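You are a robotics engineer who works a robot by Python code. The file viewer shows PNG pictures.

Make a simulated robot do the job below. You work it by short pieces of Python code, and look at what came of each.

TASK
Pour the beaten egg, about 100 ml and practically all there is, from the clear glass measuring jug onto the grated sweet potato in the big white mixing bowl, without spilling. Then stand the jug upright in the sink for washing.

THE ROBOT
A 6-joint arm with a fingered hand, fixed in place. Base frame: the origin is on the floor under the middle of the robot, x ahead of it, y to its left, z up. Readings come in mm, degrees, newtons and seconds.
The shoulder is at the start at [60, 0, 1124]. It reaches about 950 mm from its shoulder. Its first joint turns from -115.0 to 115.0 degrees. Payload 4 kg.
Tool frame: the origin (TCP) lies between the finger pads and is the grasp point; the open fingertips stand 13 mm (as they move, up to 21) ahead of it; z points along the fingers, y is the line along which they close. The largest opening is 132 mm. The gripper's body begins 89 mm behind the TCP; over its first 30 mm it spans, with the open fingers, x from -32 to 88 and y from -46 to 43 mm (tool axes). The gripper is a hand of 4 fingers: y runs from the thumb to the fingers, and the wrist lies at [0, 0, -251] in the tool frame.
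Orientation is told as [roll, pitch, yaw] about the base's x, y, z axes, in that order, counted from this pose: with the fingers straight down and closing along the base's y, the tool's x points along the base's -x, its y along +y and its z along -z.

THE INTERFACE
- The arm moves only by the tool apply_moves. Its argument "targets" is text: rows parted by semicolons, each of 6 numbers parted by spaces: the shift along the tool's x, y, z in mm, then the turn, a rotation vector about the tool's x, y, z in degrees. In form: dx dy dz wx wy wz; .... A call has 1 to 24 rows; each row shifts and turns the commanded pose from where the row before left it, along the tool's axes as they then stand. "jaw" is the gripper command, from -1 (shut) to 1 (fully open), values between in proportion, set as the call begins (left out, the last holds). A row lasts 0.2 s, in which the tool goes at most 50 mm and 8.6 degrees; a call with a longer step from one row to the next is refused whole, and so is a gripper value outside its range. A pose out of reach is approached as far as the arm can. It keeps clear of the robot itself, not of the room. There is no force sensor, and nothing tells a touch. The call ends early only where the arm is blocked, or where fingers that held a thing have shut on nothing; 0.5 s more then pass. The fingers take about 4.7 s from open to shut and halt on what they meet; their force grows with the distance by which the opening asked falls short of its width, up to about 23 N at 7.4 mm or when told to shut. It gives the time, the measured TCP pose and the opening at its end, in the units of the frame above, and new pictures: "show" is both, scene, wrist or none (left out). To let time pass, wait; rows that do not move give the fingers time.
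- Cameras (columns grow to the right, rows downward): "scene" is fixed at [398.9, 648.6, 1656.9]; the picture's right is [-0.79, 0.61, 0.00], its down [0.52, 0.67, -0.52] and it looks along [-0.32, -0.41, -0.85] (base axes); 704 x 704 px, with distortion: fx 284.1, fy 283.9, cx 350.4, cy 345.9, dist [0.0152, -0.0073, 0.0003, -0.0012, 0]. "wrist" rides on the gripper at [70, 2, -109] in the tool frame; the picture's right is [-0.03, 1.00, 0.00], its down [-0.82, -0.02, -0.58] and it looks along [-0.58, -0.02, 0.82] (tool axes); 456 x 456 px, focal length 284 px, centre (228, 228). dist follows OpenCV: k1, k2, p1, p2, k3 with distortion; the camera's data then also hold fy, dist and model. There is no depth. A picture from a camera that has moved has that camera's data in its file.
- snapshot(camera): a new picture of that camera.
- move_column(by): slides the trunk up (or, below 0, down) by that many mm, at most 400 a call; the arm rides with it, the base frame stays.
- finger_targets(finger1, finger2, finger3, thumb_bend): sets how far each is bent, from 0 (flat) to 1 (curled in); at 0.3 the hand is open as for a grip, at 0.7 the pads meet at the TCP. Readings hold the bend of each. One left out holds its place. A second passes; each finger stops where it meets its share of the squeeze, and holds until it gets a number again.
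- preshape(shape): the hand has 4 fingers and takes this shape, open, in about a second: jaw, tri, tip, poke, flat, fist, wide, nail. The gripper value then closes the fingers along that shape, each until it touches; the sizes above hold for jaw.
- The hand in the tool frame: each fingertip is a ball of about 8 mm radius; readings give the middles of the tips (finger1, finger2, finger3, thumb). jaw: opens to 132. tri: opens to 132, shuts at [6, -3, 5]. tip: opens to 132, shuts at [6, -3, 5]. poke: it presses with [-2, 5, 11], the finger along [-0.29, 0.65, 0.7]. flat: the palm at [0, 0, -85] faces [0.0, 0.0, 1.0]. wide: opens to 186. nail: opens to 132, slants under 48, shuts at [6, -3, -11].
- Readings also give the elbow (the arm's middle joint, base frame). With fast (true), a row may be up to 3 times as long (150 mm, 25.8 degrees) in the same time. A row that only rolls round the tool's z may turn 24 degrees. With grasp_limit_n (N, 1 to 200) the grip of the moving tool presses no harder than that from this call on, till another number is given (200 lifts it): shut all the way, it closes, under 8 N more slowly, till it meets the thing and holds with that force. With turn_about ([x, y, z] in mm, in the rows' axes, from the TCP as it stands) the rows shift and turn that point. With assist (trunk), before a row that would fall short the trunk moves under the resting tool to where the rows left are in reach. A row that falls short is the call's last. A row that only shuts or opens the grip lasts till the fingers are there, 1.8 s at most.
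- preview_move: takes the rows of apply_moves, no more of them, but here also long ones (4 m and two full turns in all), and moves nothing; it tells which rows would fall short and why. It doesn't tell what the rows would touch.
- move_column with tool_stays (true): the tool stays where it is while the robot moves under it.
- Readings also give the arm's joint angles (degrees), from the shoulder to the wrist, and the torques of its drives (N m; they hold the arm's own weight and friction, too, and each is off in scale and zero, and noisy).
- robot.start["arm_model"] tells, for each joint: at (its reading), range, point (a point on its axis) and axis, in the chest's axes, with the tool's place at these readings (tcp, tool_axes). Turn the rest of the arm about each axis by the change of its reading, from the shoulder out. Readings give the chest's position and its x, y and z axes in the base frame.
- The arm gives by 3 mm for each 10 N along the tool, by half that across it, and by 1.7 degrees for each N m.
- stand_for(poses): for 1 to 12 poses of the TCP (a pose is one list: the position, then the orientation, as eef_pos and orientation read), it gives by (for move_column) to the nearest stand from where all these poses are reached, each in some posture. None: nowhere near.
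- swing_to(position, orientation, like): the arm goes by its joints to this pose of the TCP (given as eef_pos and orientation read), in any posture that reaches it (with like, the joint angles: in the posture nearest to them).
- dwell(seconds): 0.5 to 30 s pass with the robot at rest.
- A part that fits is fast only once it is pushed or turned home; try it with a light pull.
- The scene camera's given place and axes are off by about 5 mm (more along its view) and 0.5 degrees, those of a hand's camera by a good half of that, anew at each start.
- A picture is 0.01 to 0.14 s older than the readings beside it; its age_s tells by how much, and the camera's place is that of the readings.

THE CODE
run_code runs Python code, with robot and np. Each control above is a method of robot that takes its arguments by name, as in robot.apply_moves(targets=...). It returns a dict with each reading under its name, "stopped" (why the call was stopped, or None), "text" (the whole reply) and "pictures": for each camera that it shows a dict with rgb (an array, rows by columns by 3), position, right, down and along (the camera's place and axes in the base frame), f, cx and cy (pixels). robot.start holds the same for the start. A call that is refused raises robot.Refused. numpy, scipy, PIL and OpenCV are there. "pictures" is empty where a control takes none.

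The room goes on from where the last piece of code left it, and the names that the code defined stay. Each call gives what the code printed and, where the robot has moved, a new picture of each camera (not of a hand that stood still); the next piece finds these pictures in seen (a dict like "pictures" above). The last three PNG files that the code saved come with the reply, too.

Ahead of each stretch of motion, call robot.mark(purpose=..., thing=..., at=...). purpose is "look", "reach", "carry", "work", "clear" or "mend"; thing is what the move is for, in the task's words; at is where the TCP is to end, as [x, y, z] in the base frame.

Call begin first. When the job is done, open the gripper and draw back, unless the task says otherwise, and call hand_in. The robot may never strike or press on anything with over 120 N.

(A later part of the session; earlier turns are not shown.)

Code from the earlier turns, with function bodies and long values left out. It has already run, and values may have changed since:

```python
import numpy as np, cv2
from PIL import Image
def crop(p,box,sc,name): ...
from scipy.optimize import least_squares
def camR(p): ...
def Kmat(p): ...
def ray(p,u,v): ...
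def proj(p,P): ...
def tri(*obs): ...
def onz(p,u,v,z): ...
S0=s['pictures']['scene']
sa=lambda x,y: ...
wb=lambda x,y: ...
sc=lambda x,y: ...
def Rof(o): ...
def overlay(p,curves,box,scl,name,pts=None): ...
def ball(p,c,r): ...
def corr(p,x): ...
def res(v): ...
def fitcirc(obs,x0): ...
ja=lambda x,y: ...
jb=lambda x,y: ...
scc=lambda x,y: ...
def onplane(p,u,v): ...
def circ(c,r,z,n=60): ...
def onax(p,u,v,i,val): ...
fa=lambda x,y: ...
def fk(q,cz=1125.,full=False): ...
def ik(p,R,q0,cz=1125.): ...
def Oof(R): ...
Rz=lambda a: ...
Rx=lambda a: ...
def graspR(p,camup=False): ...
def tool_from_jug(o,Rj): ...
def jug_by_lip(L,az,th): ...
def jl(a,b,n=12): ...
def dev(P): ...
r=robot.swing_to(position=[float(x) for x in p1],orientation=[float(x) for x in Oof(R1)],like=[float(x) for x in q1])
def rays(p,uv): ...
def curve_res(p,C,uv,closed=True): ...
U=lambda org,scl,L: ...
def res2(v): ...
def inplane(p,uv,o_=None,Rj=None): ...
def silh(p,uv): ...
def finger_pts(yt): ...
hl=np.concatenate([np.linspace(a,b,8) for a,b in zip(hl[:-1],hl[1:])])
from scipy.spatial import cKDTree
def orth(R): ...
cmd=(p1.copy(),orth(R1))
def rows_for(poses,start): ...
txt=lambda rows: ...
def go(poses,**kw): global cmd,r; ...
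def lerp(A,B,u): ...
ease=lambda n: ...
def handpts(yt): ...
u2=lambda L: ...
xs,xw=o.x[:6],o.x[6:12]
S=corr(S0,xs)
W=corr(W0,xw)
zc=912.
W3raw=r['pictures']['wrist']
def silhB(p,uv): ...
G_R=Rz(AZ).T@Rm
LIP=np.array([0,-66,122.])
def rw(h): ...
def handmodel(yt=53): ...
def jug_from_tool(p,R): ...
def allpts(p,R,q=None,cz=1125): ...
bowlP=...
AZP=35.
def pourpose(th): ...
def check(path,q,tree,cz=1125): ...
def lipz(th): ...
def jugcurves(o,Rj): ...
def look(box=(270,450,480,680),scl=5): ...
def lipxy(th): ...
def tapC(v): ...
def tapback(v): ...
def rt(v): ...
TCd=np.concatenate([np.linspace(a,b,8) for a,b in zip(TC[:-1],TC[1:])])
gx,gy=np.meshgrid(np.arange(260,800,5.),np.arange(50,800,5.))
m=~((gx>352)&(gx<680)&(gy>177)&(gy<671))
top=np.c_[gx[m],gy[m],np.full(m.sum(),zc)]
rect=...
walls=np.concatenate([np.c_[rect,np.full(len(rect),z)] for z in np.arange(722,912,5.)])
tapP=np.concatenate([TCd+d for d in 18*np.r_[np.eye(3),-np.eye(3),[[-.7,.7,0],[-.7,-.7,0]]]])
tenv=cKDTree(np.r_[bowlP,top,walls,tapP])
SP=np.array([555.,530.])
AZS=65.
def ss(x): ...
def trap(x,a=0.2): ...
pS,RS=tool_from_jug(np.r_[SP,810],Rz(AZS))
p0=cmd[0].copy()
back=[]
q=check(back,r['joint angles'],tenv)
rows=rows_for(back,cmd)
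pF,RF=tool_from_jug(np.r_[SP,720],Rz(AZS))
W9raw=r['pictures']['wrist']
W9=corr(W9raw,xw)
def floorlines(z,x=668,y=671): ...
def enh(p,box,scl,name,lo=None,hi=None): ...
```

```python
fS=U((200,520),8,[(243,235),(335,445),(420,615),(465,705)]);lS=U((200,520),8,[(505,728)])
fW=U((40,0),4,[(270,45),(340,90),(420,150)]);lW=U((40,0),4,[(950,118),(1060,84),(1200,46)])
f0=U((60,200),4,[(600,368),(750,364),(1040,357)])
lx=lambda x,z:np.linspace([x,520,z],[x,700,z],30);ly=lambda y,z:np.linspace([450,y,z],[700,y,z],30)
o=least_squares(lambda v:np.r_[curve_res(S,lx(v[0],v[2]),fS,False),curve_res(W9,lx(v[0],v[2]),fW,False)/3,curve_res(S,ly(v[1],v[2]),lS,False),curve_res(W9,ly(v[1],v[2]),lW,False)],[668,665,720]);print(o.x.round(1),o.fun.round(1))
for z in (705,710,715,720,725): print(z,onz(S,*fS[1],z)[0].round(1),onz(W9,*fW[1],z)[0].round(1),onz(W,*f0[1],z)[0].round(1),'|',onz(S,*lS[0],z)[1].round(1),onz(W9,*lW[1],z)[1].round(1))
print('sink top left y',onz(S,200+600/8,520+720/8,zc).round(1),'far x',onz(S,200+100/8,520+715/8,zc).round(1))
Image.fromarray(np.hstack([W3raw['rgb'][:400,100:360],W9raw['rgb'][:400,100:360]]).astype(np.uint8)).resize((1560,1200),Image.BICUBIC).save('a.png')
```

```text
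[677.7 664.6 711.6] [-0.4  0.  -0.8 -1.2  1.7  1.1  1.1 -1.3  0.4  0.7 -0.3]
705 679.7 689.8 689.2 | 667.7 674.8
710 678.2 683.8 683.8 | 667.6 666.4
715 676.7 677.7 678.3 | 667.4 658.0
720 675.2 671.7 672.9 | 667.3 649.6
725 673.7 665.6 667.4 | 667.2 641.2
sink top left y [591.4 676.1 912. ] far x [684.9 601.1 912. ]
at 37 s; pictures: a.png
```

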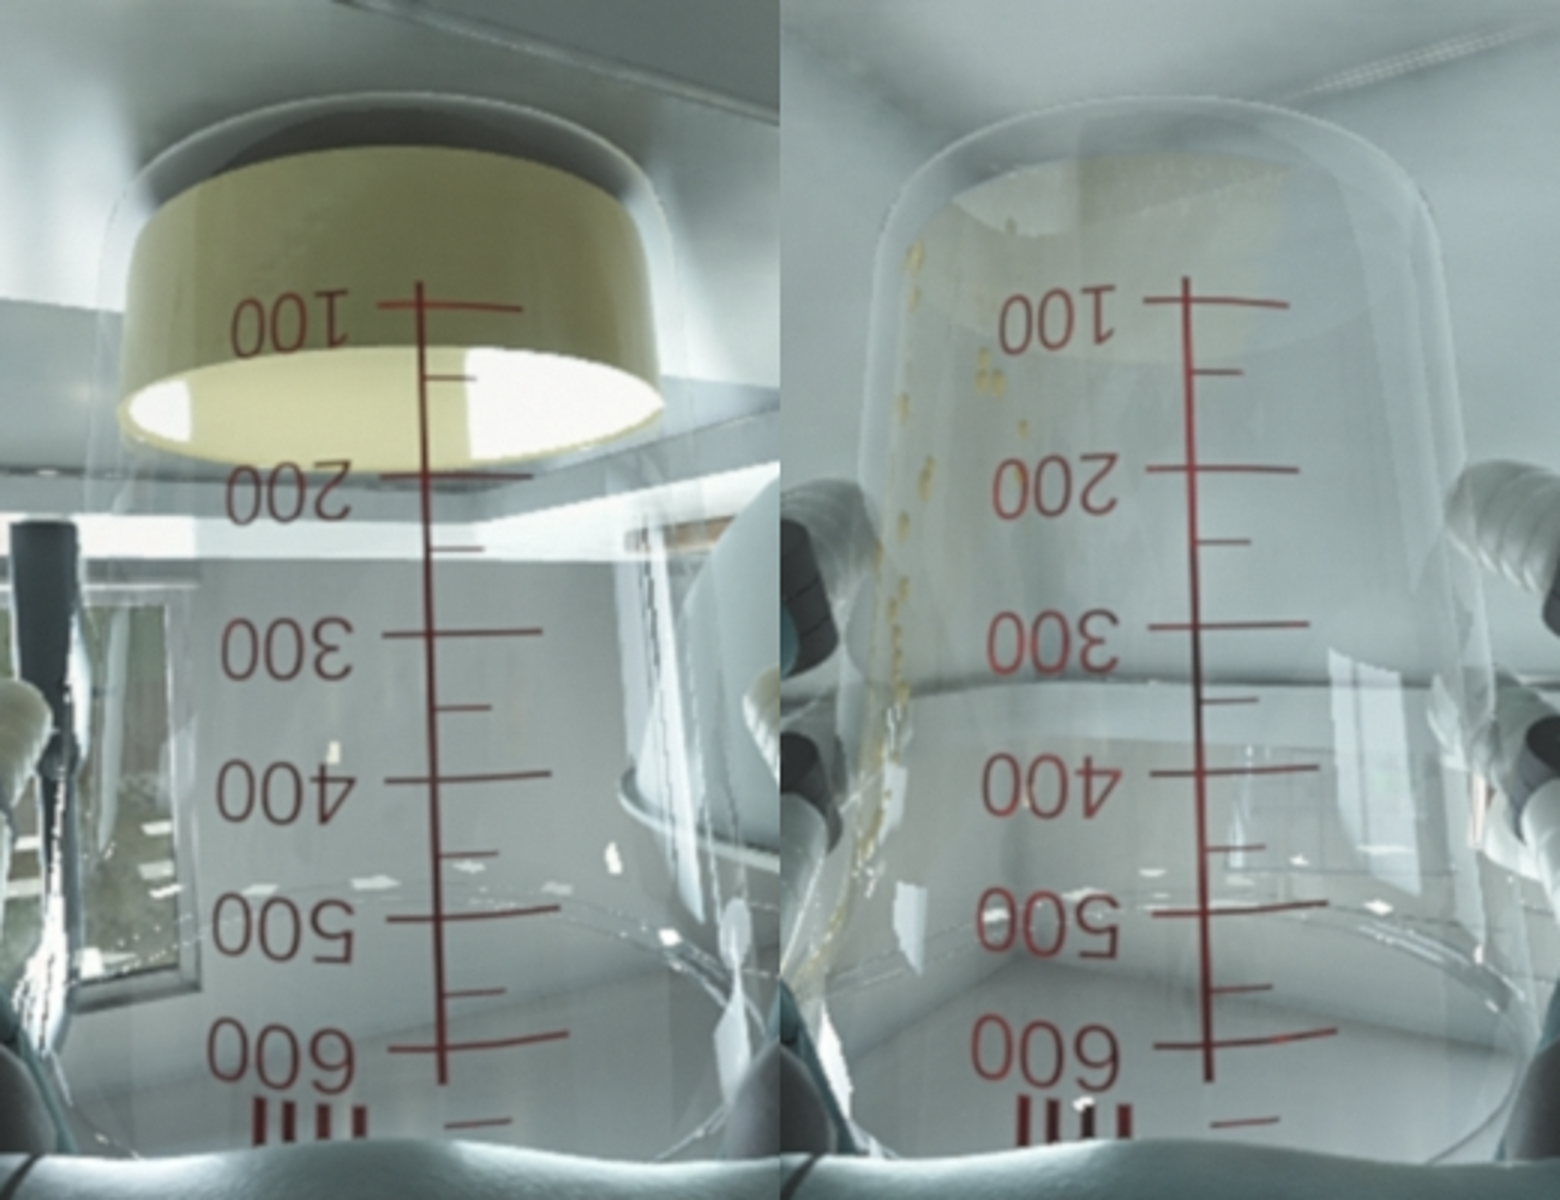

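```python
pF,RF=tool_from_jug(np.r_[SP,711.5],Rz(AZS))
robot.mark(purpose='carry',thing='empty measuring jug, to stand upright in the sink',at=[float(x) for x in pF.round(1)])
A=cmd
go([lerp(A,(pF,RF),u) for u in (0.06,0.22,0.44,0.64,0.79,0.89,0.95,0.98,1.0)],show='both');r10=r
Image.fromarray(np.hstack([W9raw['rgb'][:400,100:360],r['pictures']['wrist']['rgb'][:400,100:360]]).astype(np.uint8)).resize((1560,1200),Image.BICUBIC).save('a.png')
```

```text
max step 21.7 0.0 9
t: 39.4
eef_pos: [554.4, 527.8, 771.4]
orientation: [0.2, -60.0, 64.9]
gripper_width: 86.1
shape: jaw
bend: [0.45, 0.43, 0.42, 0.45]
fingertips: [[17.5, 49.2, 4.7], [-18.9, 52.2, 5.5], [-17.3, -53.2, 6.1], [18.0, -50.7, 5.6]]
joint angles: [-39.4, 77.9, 0.0, 83.4, -32.8, -43.5, -78.4]
joint torques: [-0.15, -24.81, -1.19, -6.01, 0.16, -1.83, 0.04]
elbow: [361.1, 249.2, 1170.3]
joints allow a turn about the tool's z of: [250.0, -90.0]
trunk travel left (down, up): [-831.0, 159.0]
chest position: [-0.5, 1.0, 1125.1]
chest axes: [[1.0, 0.0, -0.0003], [0.0, 1.0, -0.0003], [0.0003, 0.0003, 1.0]]
stopped None err [-0.9 -0.3  0.2] [0.02 0.05 0.09]
at 39 s; pictures: scene, wrist, a.png
```

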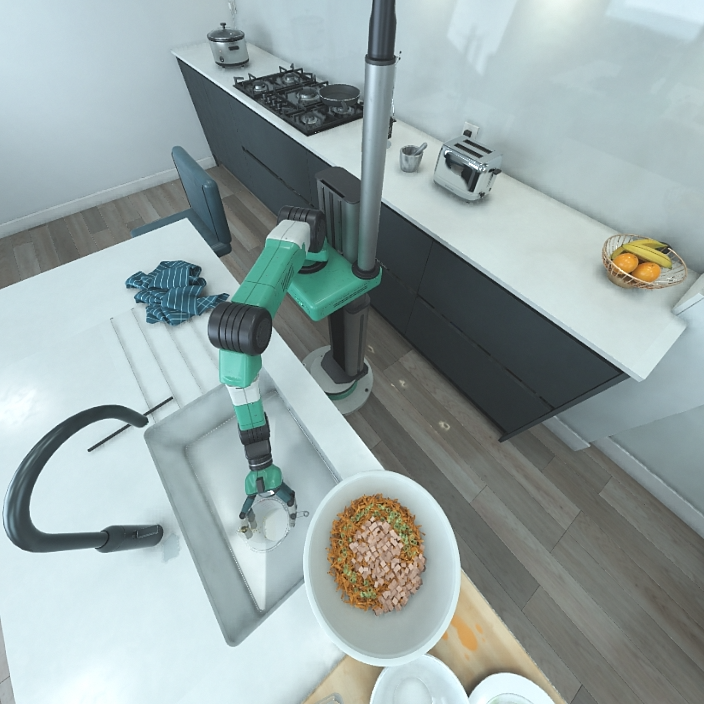

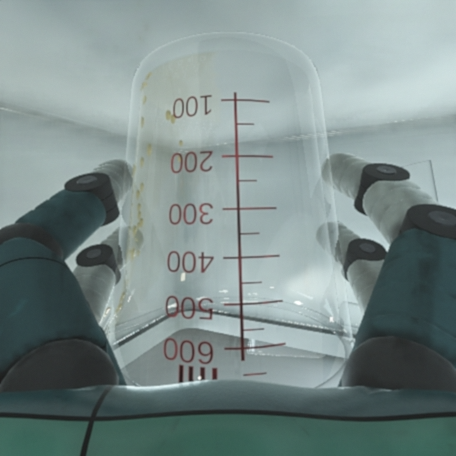

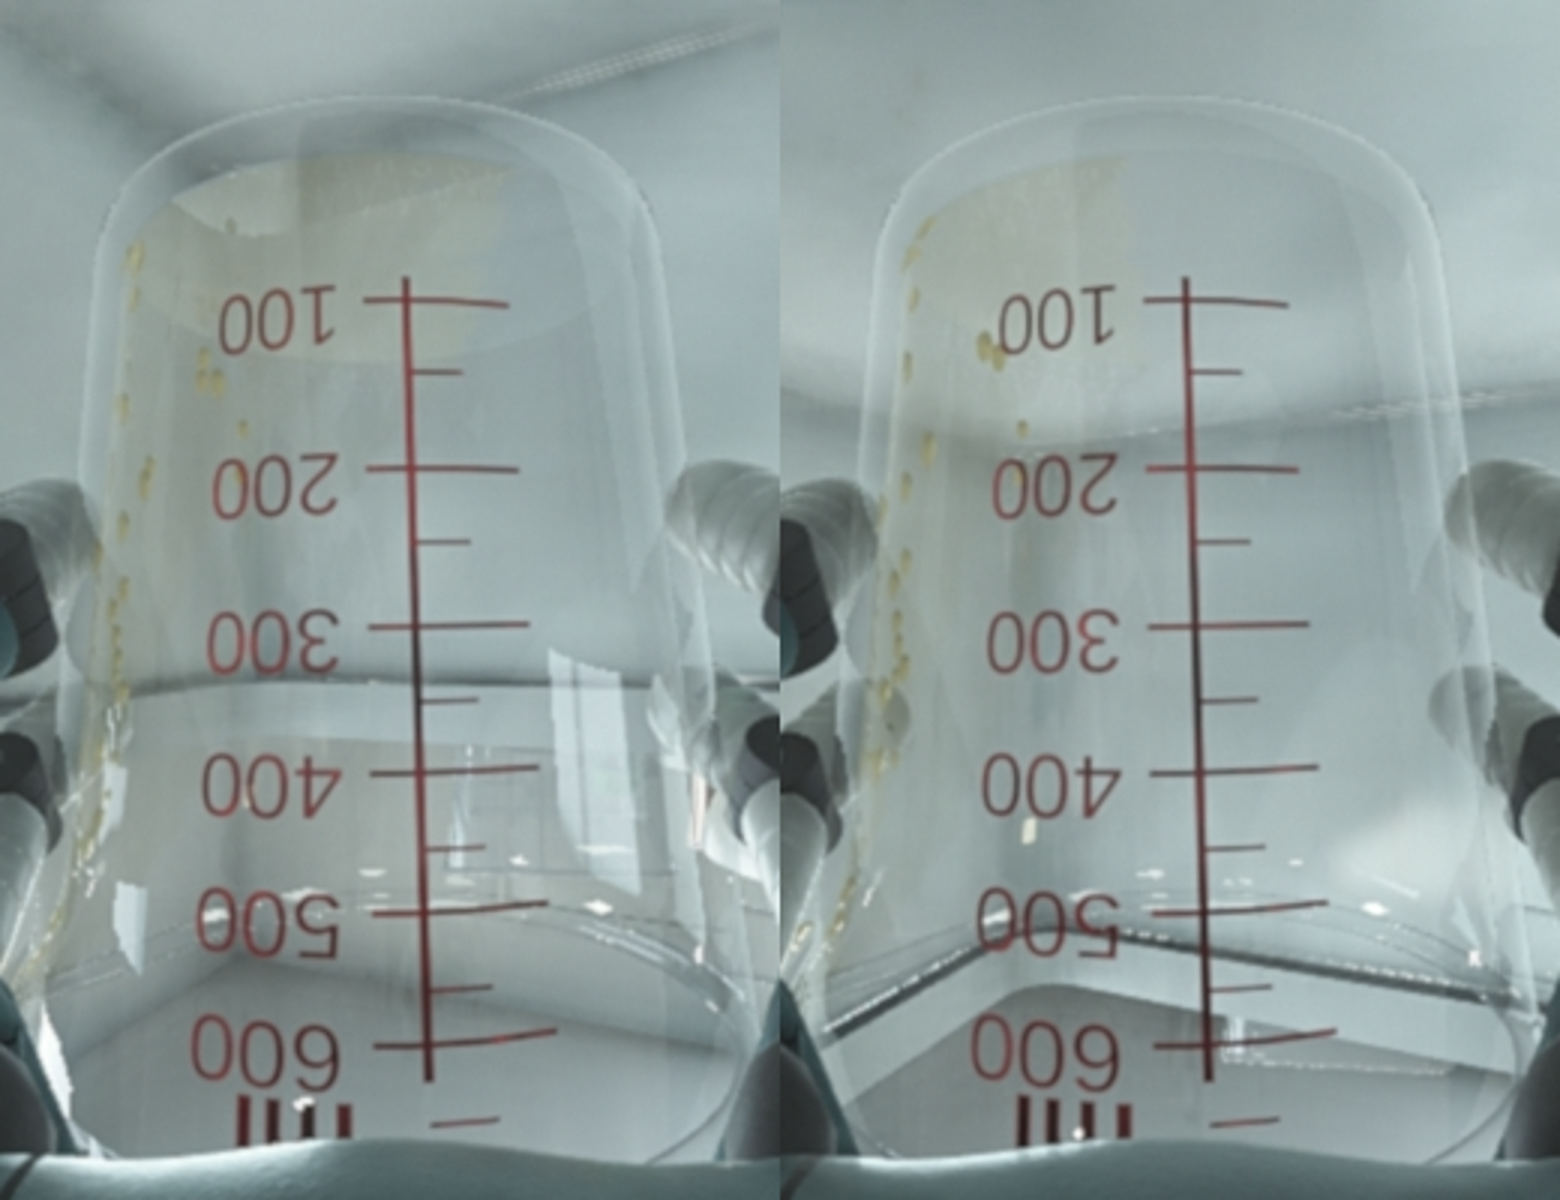

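```python
W10raw=r10['pictures']['wrist'];W10=corr(W10raw,xw)
enh(W10,(0,90,456,160),3,'b.png')
l10=np.array([[100+(1140-780)/3,434/3],[100+(1400-780)/3,407/3],[100+(1540-780)/3,391/3]]);f10=np.array([[8,109],[30,114.5]])
for z in (700,705,710,715,720): print(z,'far',onz(S,*fS[1],z)[0].round(1),onz(W9,*fW[1],z)[0].round(1),[float(onz(W10,*q,z)[0].round(1)) for q in f10],'| left',onz(W9,*lW[1],z)[1].round(1),[float(onz(W10,*q,z)[1].round(1)) for q in l10])
```

```text
700 far 681.2 695.9 [718.8, 718.5] | left 683.2 [703.2, 711.8, 713.6]
705 far 679.7 689.8 [702.4, 702.1] | left 674.8 [681.6, 689.5, 691.2]
710 far 678.2 683.8 [686.0, 685.8] | left 666.4 [660.0, 667.3, 668.9]
715 far 676.7 677.7 [669.6, 669.4] | left 658.0 [638.4, 645.1, 646.5]
720 far 675.2 671.7 [653.3, 653.1] | left 649.6 [616.8, 622.9, 624.1]
at 39 s; pictures: b.png
```

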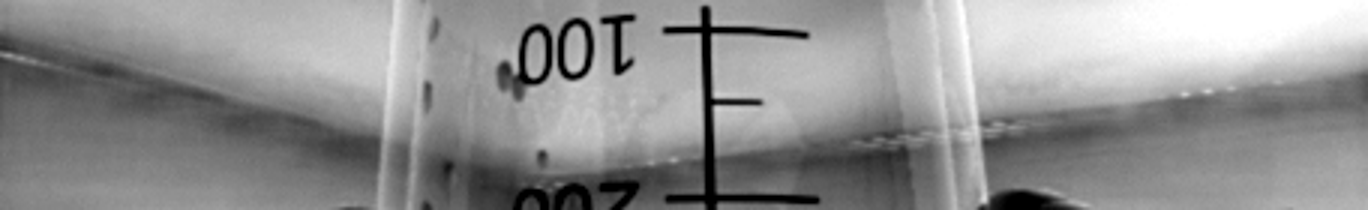

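```python
for d in (4,2.5,2.5,2.5):
    A=cmd;B=(A[0]-[0,0,d],A[1])
    go([lerp(A,B,0.6),B],show='wrist')
    if r['stopped'] or r['joint torques'][5]>-1.35: break
Image.fromarray(np.hstack([W10raw['rgb'][:400,100:360],r['pictures']['wrist']['rgb'][:400,100:360]]).astype(np.uint8)).resize((1560,1200),Image.BICUBIC).save('a.png')
```

```text
max step 2.4 0.0 2
t: 41.0
eef_pos: [554.0, 527.8, 767.3]
orientation: [0.2, -60.0, 64.9]
gripper_width: 86.1
shape: jaw
bend: [0.45, 0.43, 0.42, 0.45]
fingertips: [[17.5, 49.2, 4.7], [-18.9, 52.2, 5.5], [-17.3, -53.2, 6.1], [18.0, -50.7, 5.6]]
joint angles: [-39.4, 78.4, 0.0, 82.9, -32.8, -43.5, -78.4]
joint torques: [-0.37, -24.93, -1.36, -5.2, 0.17, -1.59, 0.06]
elbow: [364.0, 244.3, 1167.5]
joints allow a turn about the tool's z of: [250.0, -90.0]
trunk travel left (down, up): [-831.0, 159.0]
chest position: [-0.6, 1.0, 1125.1]
chest axes: [[1.0, 0.0, -0.0002], [0.0, 1.0, -0.0003], [0.0002, 0.0003, 1.0]]
stopped None err [-1.3 -0.3  0.1] [0.02 0.05 0.09]
max step 1.5 0.0 2
t: 42.0
eef_pos: [555.4, 527.4, 766.7]
orientation: [0.0, -59.8, 64.8]
gripper_width: 86.0
shape: jaw
bend: [0.45, 0.43, 0.42, 0.45]
fingertips: [[17.5, 49.2, 4.7], [-18.9, 52.2, 5.5], [-17.3, -53.2, 6.1], [18.0, -50.7, 5.6]]
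joint angles: [-39.4, 78.5, 0.0, 82.6, -32.9, -43.3, -78.3]
joint torques: [0.64, -21.54, -1.33, -3.63, 0.22, -0.56, 0.02]
elbow: [359.8, 250.0, 1167.2]
joints allow a turn about the tool's z of: [250.0, -90.0]
trunk travel left (down, up): [-831.0, 159.0]
chest position: [-0.9, 0.8, 1125.1]
chest axes: [[1.0, 0.0, 0.0001], [0.0, 1.0, -0.0001], [-0.0001, 0.0001, 1.0]]
stopped None err [ 0.1 -0.7  2. ] [-0.2   0.04 -0.19]
at 42 s; pictures: scene, wrist, a.png
```

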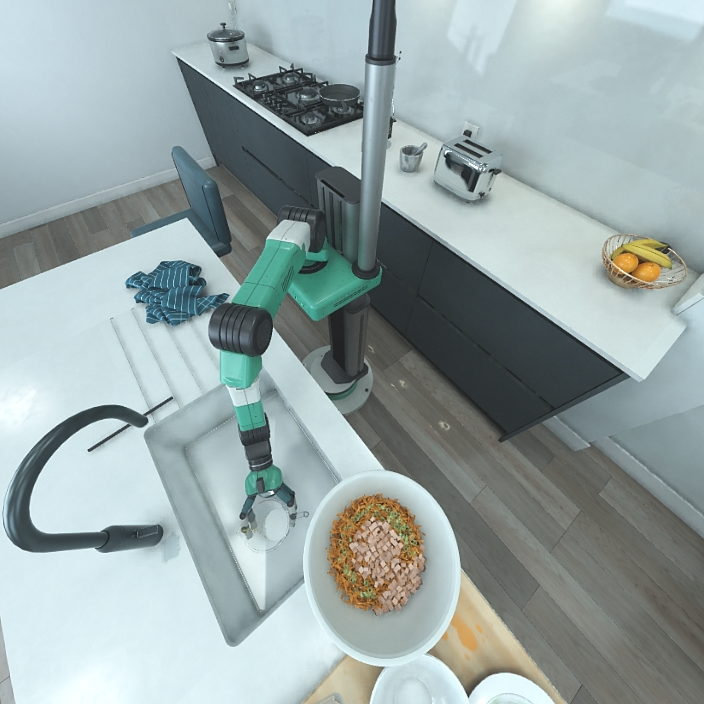

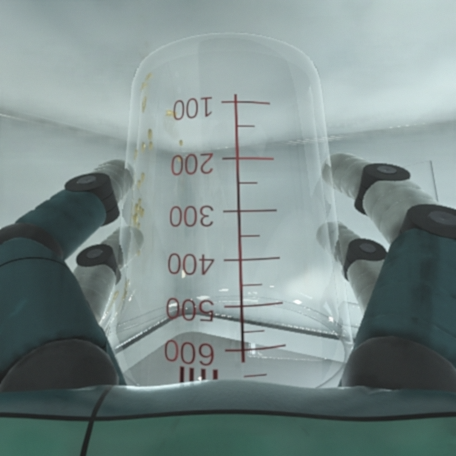

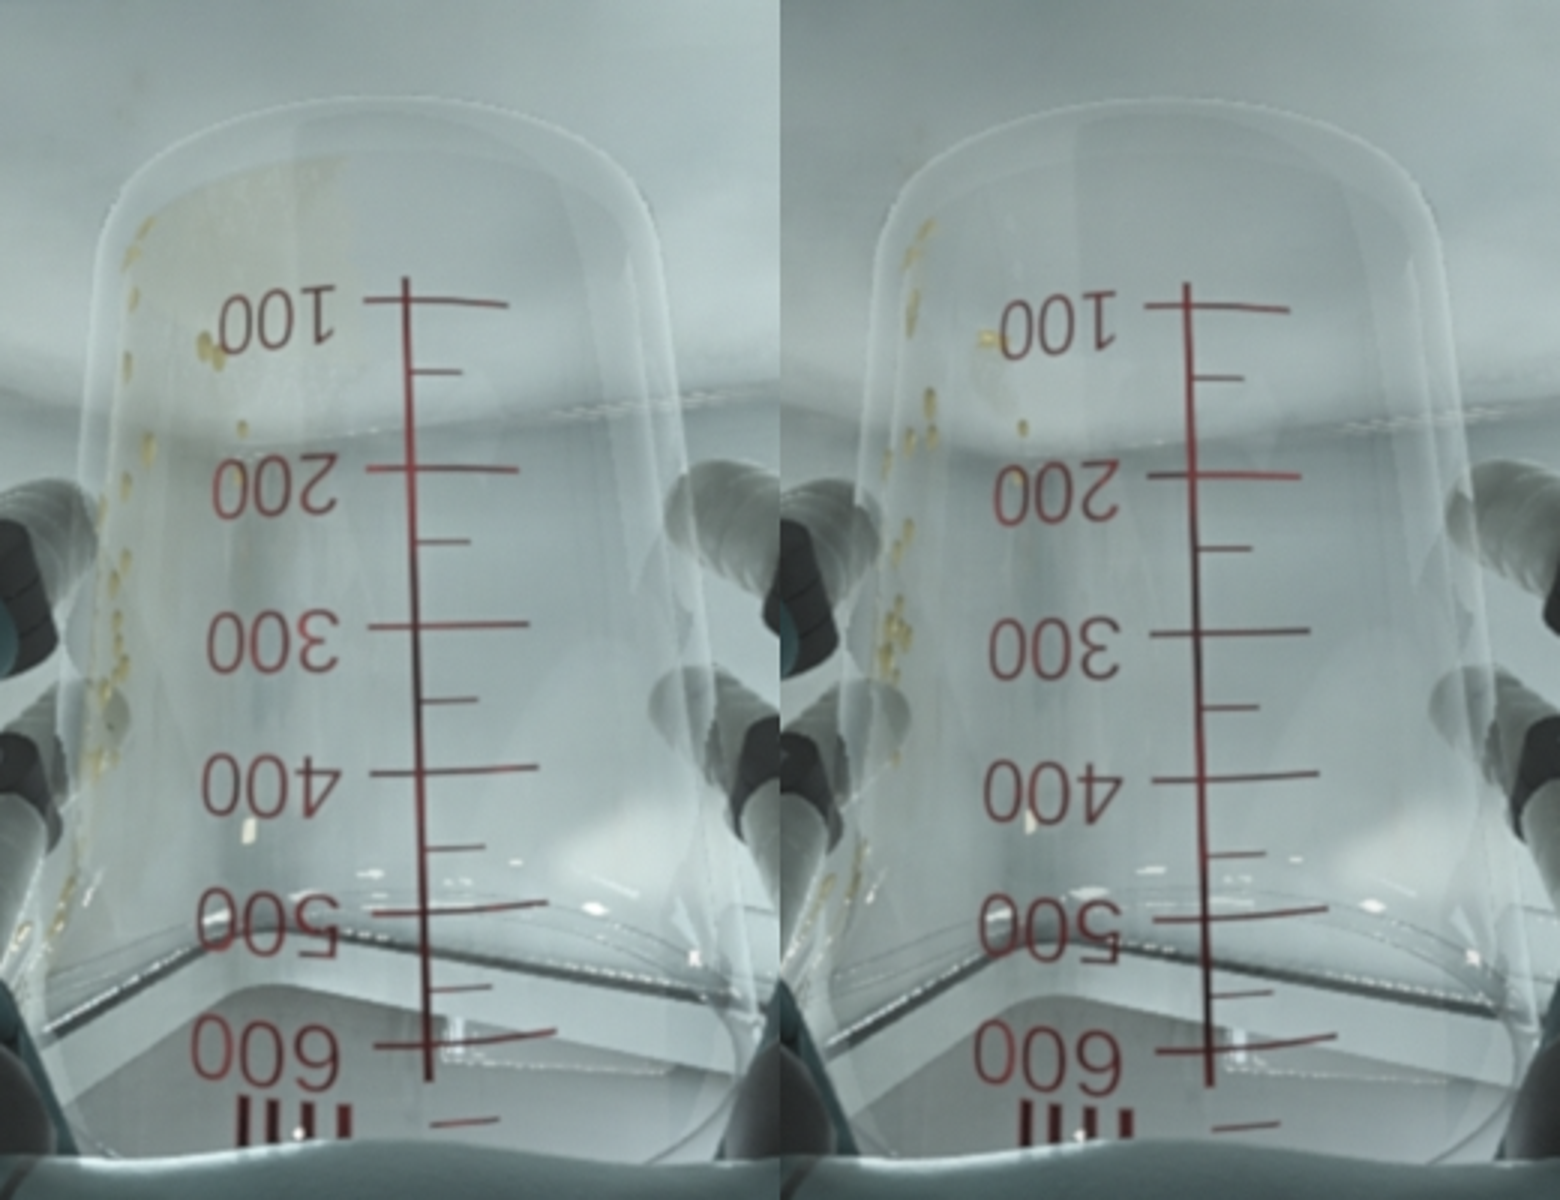

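```python
pR,RR=cmd
pEnd=pR-RR[:,2]*95+[0,0,225]
robot.mark(purpose='clear',thing='measuring jug standing in the sink',at=[float(x) for x in pEnd.round(1)])
go([cmd],jaw=0.865,show='both')
crop(r['pictures']['scene'],(220,450,330,570),8,'a.png')
```

```text
max step 0.0 0.0 1
t: 44.2
eef_pos: [555.2, 528.7, 764.8]
orientation: [0.2, -59.9, 64.8]
gripper_width: 123.8
shape: jaw
bend: [0.33, 0.33, 0.32, 0.32]
fingertips: [[18.1, 70.0, 5.5], [-18.3, 71.0, 5.2], [-17.9, -69.9, 5.0], [18.2, -70.5, 4.5]]
joint angles: [-39.4, 79.0, 0.0, 82.1, -33.0, -43.3, -78.1]
joint torques: [-0.64, -22.0, -1.33, -4.4, 0.06, -0.98, 0.0]
elbow: [361.1, 246.0, 1157.6]
joints allow a turn about the tool's z of: [250.0, -90.0]
trunk travel left (down, up): [-831.0, 159.0]
chest position: [-0.7, 0.8, 1125.1]
chest axes: [[1.0, 0.0, -0.0001], [0.0, 1.0, -0.0001], [0.0001, 0.0001, 1.0]]
stopped None err [-0.1  0.6  0.1] [-0.07  0.09 -0.01]
at 44 s; pictures: scene, wrist, a.png
```

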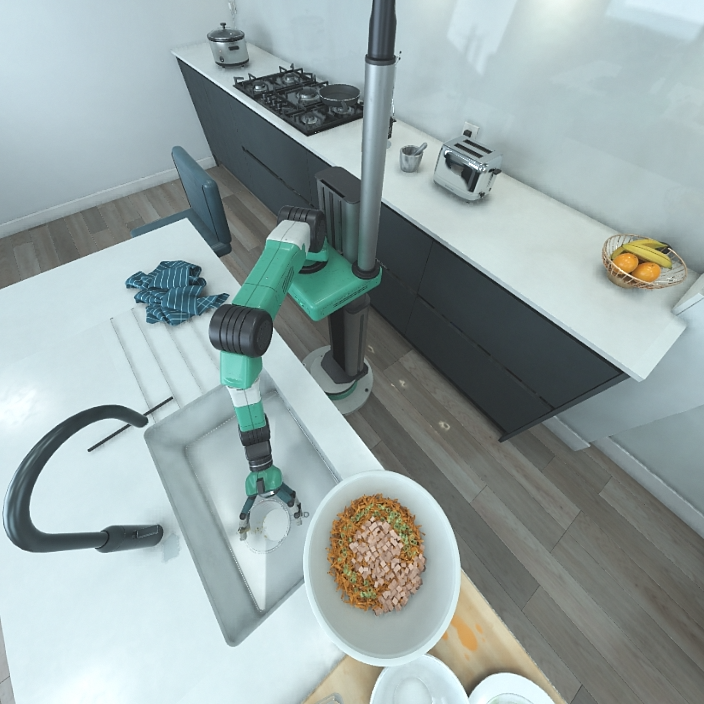

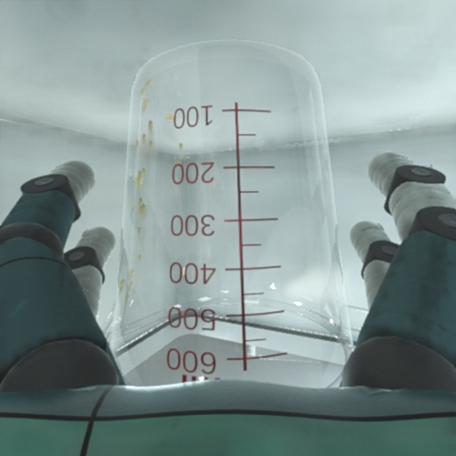

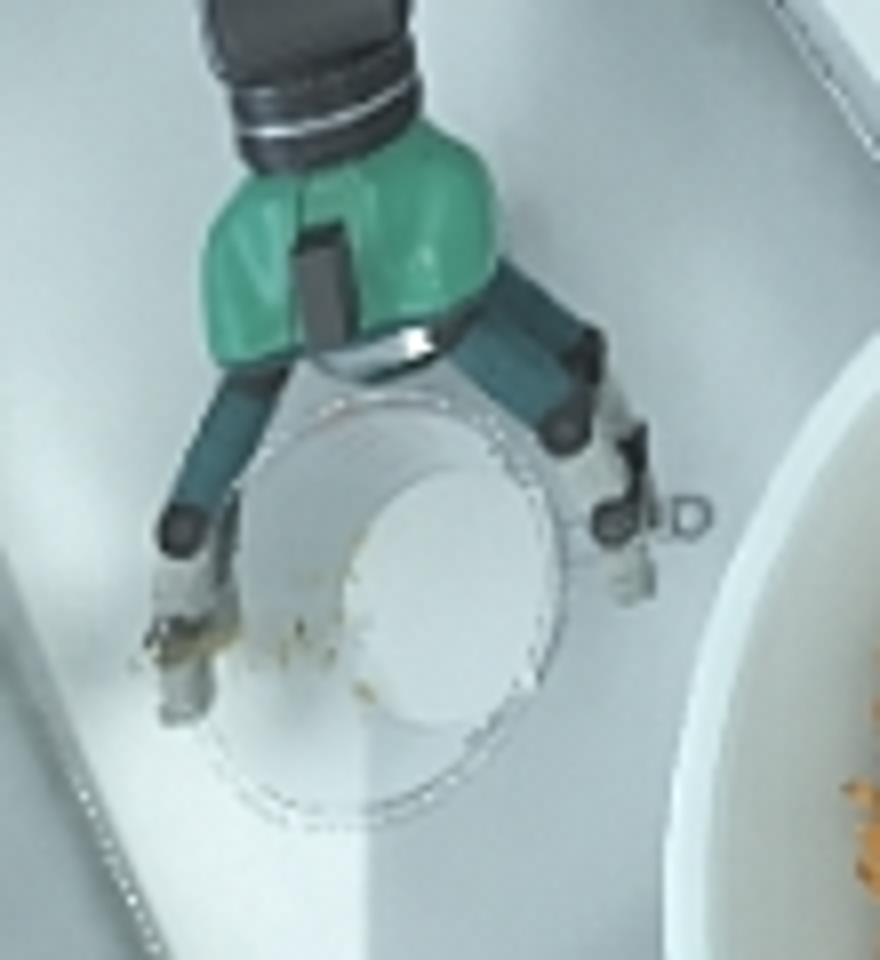

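```python
oJ=np.r_[SP+[0,0.5],708.];RJ=Rz(AZS)
dense=np.concatenate([circ([0,0],rw(h),h,160) for h in np.linspace(0,121,50)]+[np.linspace(LIP,[x,-50,121],10) for x in(-25,25)]+[np.linspace(LIP,[0,-51,92],10)])
tj=cKDTree(oJ+dense@RJ.T);thd=cKDTree(oJ+np.c_[np.zeros(len(hl)),hl-[1.5,2]]@RJ.T)
HO,HOR=handmodel(70);zt=RR[:,2]
prof=[(5,0),(18,0),(38,0),(60,2),(78,12),(90,35),(97,68),(101,105),(104,143),(106,180),(108,210),(109,230),(110,238)]
out=[(pR-zt*a+[0,0,b],RR) for a,b in prof];q=r['joint angles'];ok=True
for p,R in out:
    q,e=ik(p,R,q);P=p+HO@R.T;pts=fk(q,1125,True)[2];Aa=np.linspace(pts[5],pts[4],6)
    c=((tj.query(P)[0]-HOR).min(),(thd.query(P)[0]-HOR-6).min(),min((tenv.query(P)[0]-HOR).min(),tenv.query(Aa)[0].min()-55))
    print(p.round(),q.round(),np.round(c,1));ok&=c[0]>3 and c[1]>2 and c[2]>12
assert ok
robot.mark(purpose='clear',thing='measuring jug standing in the sink',at=[float(x) for x in out[-1][0].round(1)])
go(out,show='both')
crop(r['pictures']['scene'],(180,370,520,700),3,'a.png')
d=np.abs(cv2.GaussianBlur(np.asarray(r['pictures']['scene']['rgb']).astype(np.float32),(3,3),0)-cv2.GaussianBlur(np.asarray(S0['rgb']).astype(np.float32),(3,3),0)).max(2)
Image.fromarray(np.clip(d*5,0,255).astype(np.uint8)).save('b.png')
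```

```text
[553. 524. 767.] [-39.  78.   0.  83. -33. -44. -79.] [ 5.5  4.3 41.5]
[549. 514. 774.] [-39.  77.   0.  87. -33. -46. -80.] [ 8.1  7.2 41.9]
[541. 498. 784.] [-38.  75.   0.  92. -32. -48. -82.] [10.2 13.5 34.6]
[533. 481. 797.] [-37.  72.   0.  97. -32. -51. -83.] [16.2 24.5 27.8]
[527. 467. 816.] [-36.  69.   0. 102. -33. -52. -84.] [21.8 40.2 27. ]
[522. 457. 845.] [-35.  64.   0. 106. -33. -52. -84.] [38.1 60.3 38.5]
[520. 452. 881.] [-35.  59.   0. 110. -35. -51. -83.] [56.2 84.  62.5]
[518. 449. 920.] [-34.  53.   0. 112. -36. -48. -80.] [ 84.  108.7  70.2]
[517. 446. 960.] [-34.  48.   0. 114. -39. -45. -77.] [117.9 139.3  84.6]
[517. 445. 998.] [-34.  43.   0. 115. -42. -42. -73.] [152.7 171.5  74.6]
[ 516.  443. 1029.] [-34.  39.   0. 115. -45. -39. -68.] [182.1 199.3  72.3]
[ 515.  443. 1049.] [-34.  36.   0. 115. -48. -37. -65.] [201.7 218.1  72.3]
[ 515.  442. 1058.] [-34.  35.   0. 115. -49. -36. -64.] [210.1 226.1  72.3]
max step 39.6 0.0 13
t: 47.2
eef_pos: [515.0, 441.5, 1057.3]
orientation: [0.1, -59.9, 64.8]
gripper_width: 123.8
shape: jaw
bend: [0.33, 0.33, 0.33, 0.32]
fingertips: [[18.1, 70.0, 5.5], [-18.3, 71.0, 5.2], [-17.9, -69.9, 5.0], [18.2, -70.5, 4.5]]
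joint angles: [-34.0, 34.8, 0.0, 114.6, -49.2, -36.0, -63.5]
joint torques: [-0.32, -16.05, -1.31, -5.01, 0.11, -0.92, 0.05]
elbow: [272.2, 143.7, 1421.0]
joints allow a turn about the tool's z of: [230.0, -110.0]
trunk travel left (down, up): [-831.0, 159.0]
chest position: [0.1, -1.0, 1125.5]
chest axes: [[1.0, 0.0, 0.0], [0.0, 1.0, 0.0001], [0.0, -0.0001, 1.0]]
stopped None err [-0.  -0.3 -0.4] [-0.09  0.04 -0.1 ]
at 47 s; pictures: scene, wrist, a.png, b.png
```

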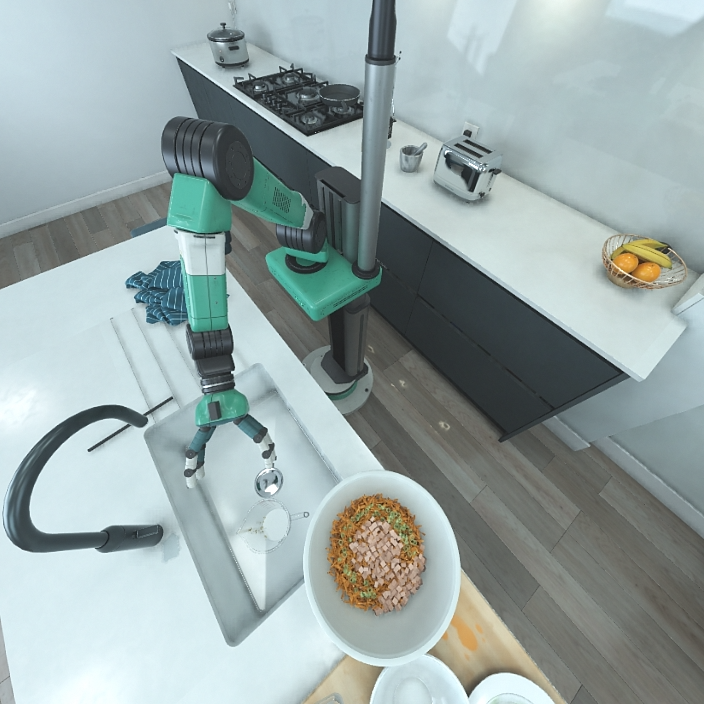

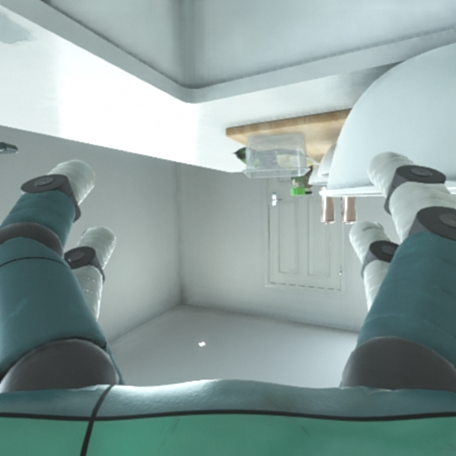

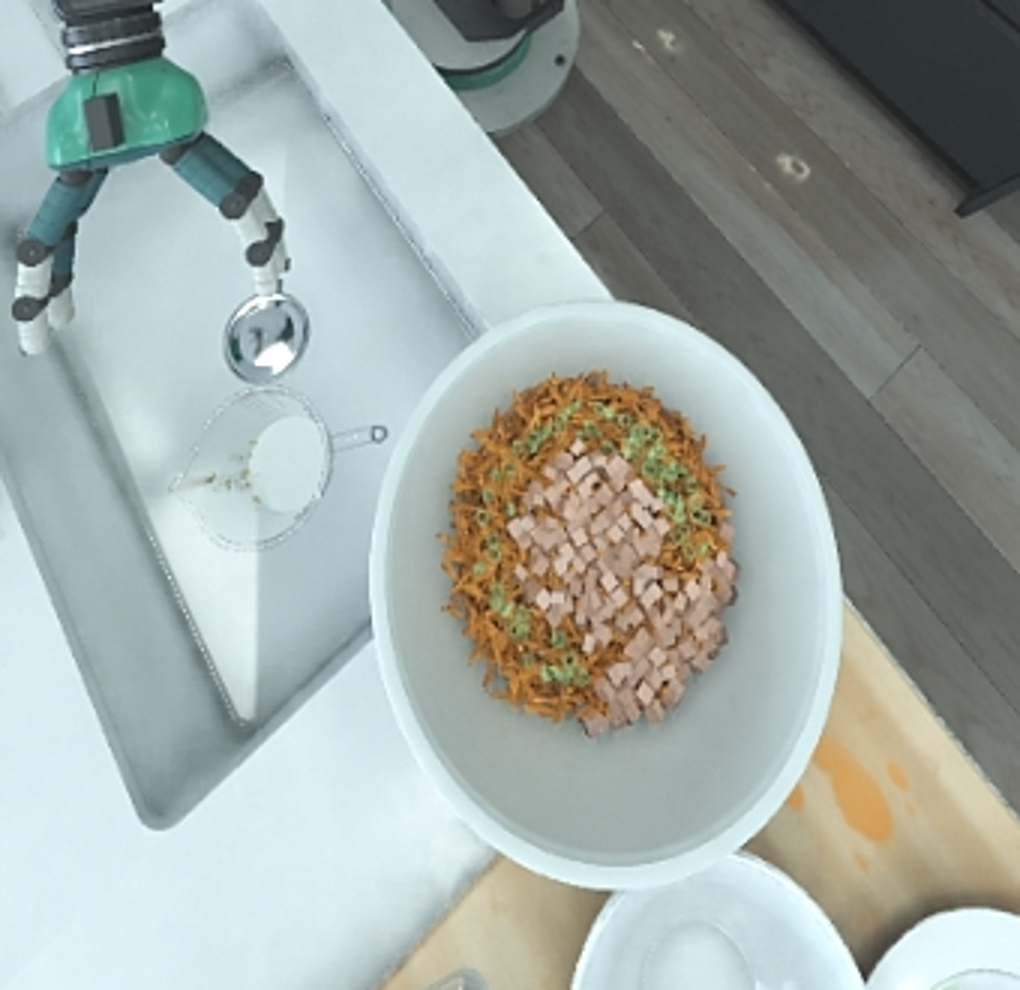

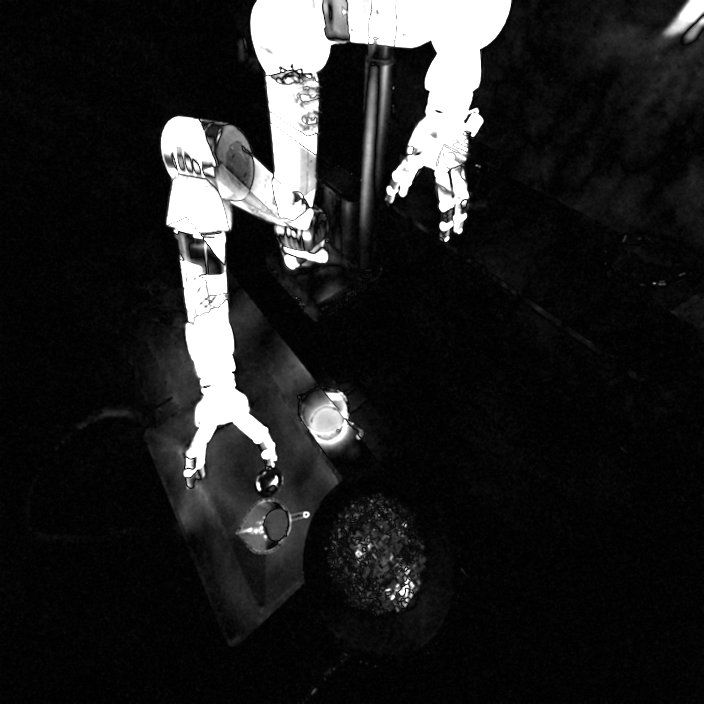

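Request:
hand_in()

```text
Handed in.
```

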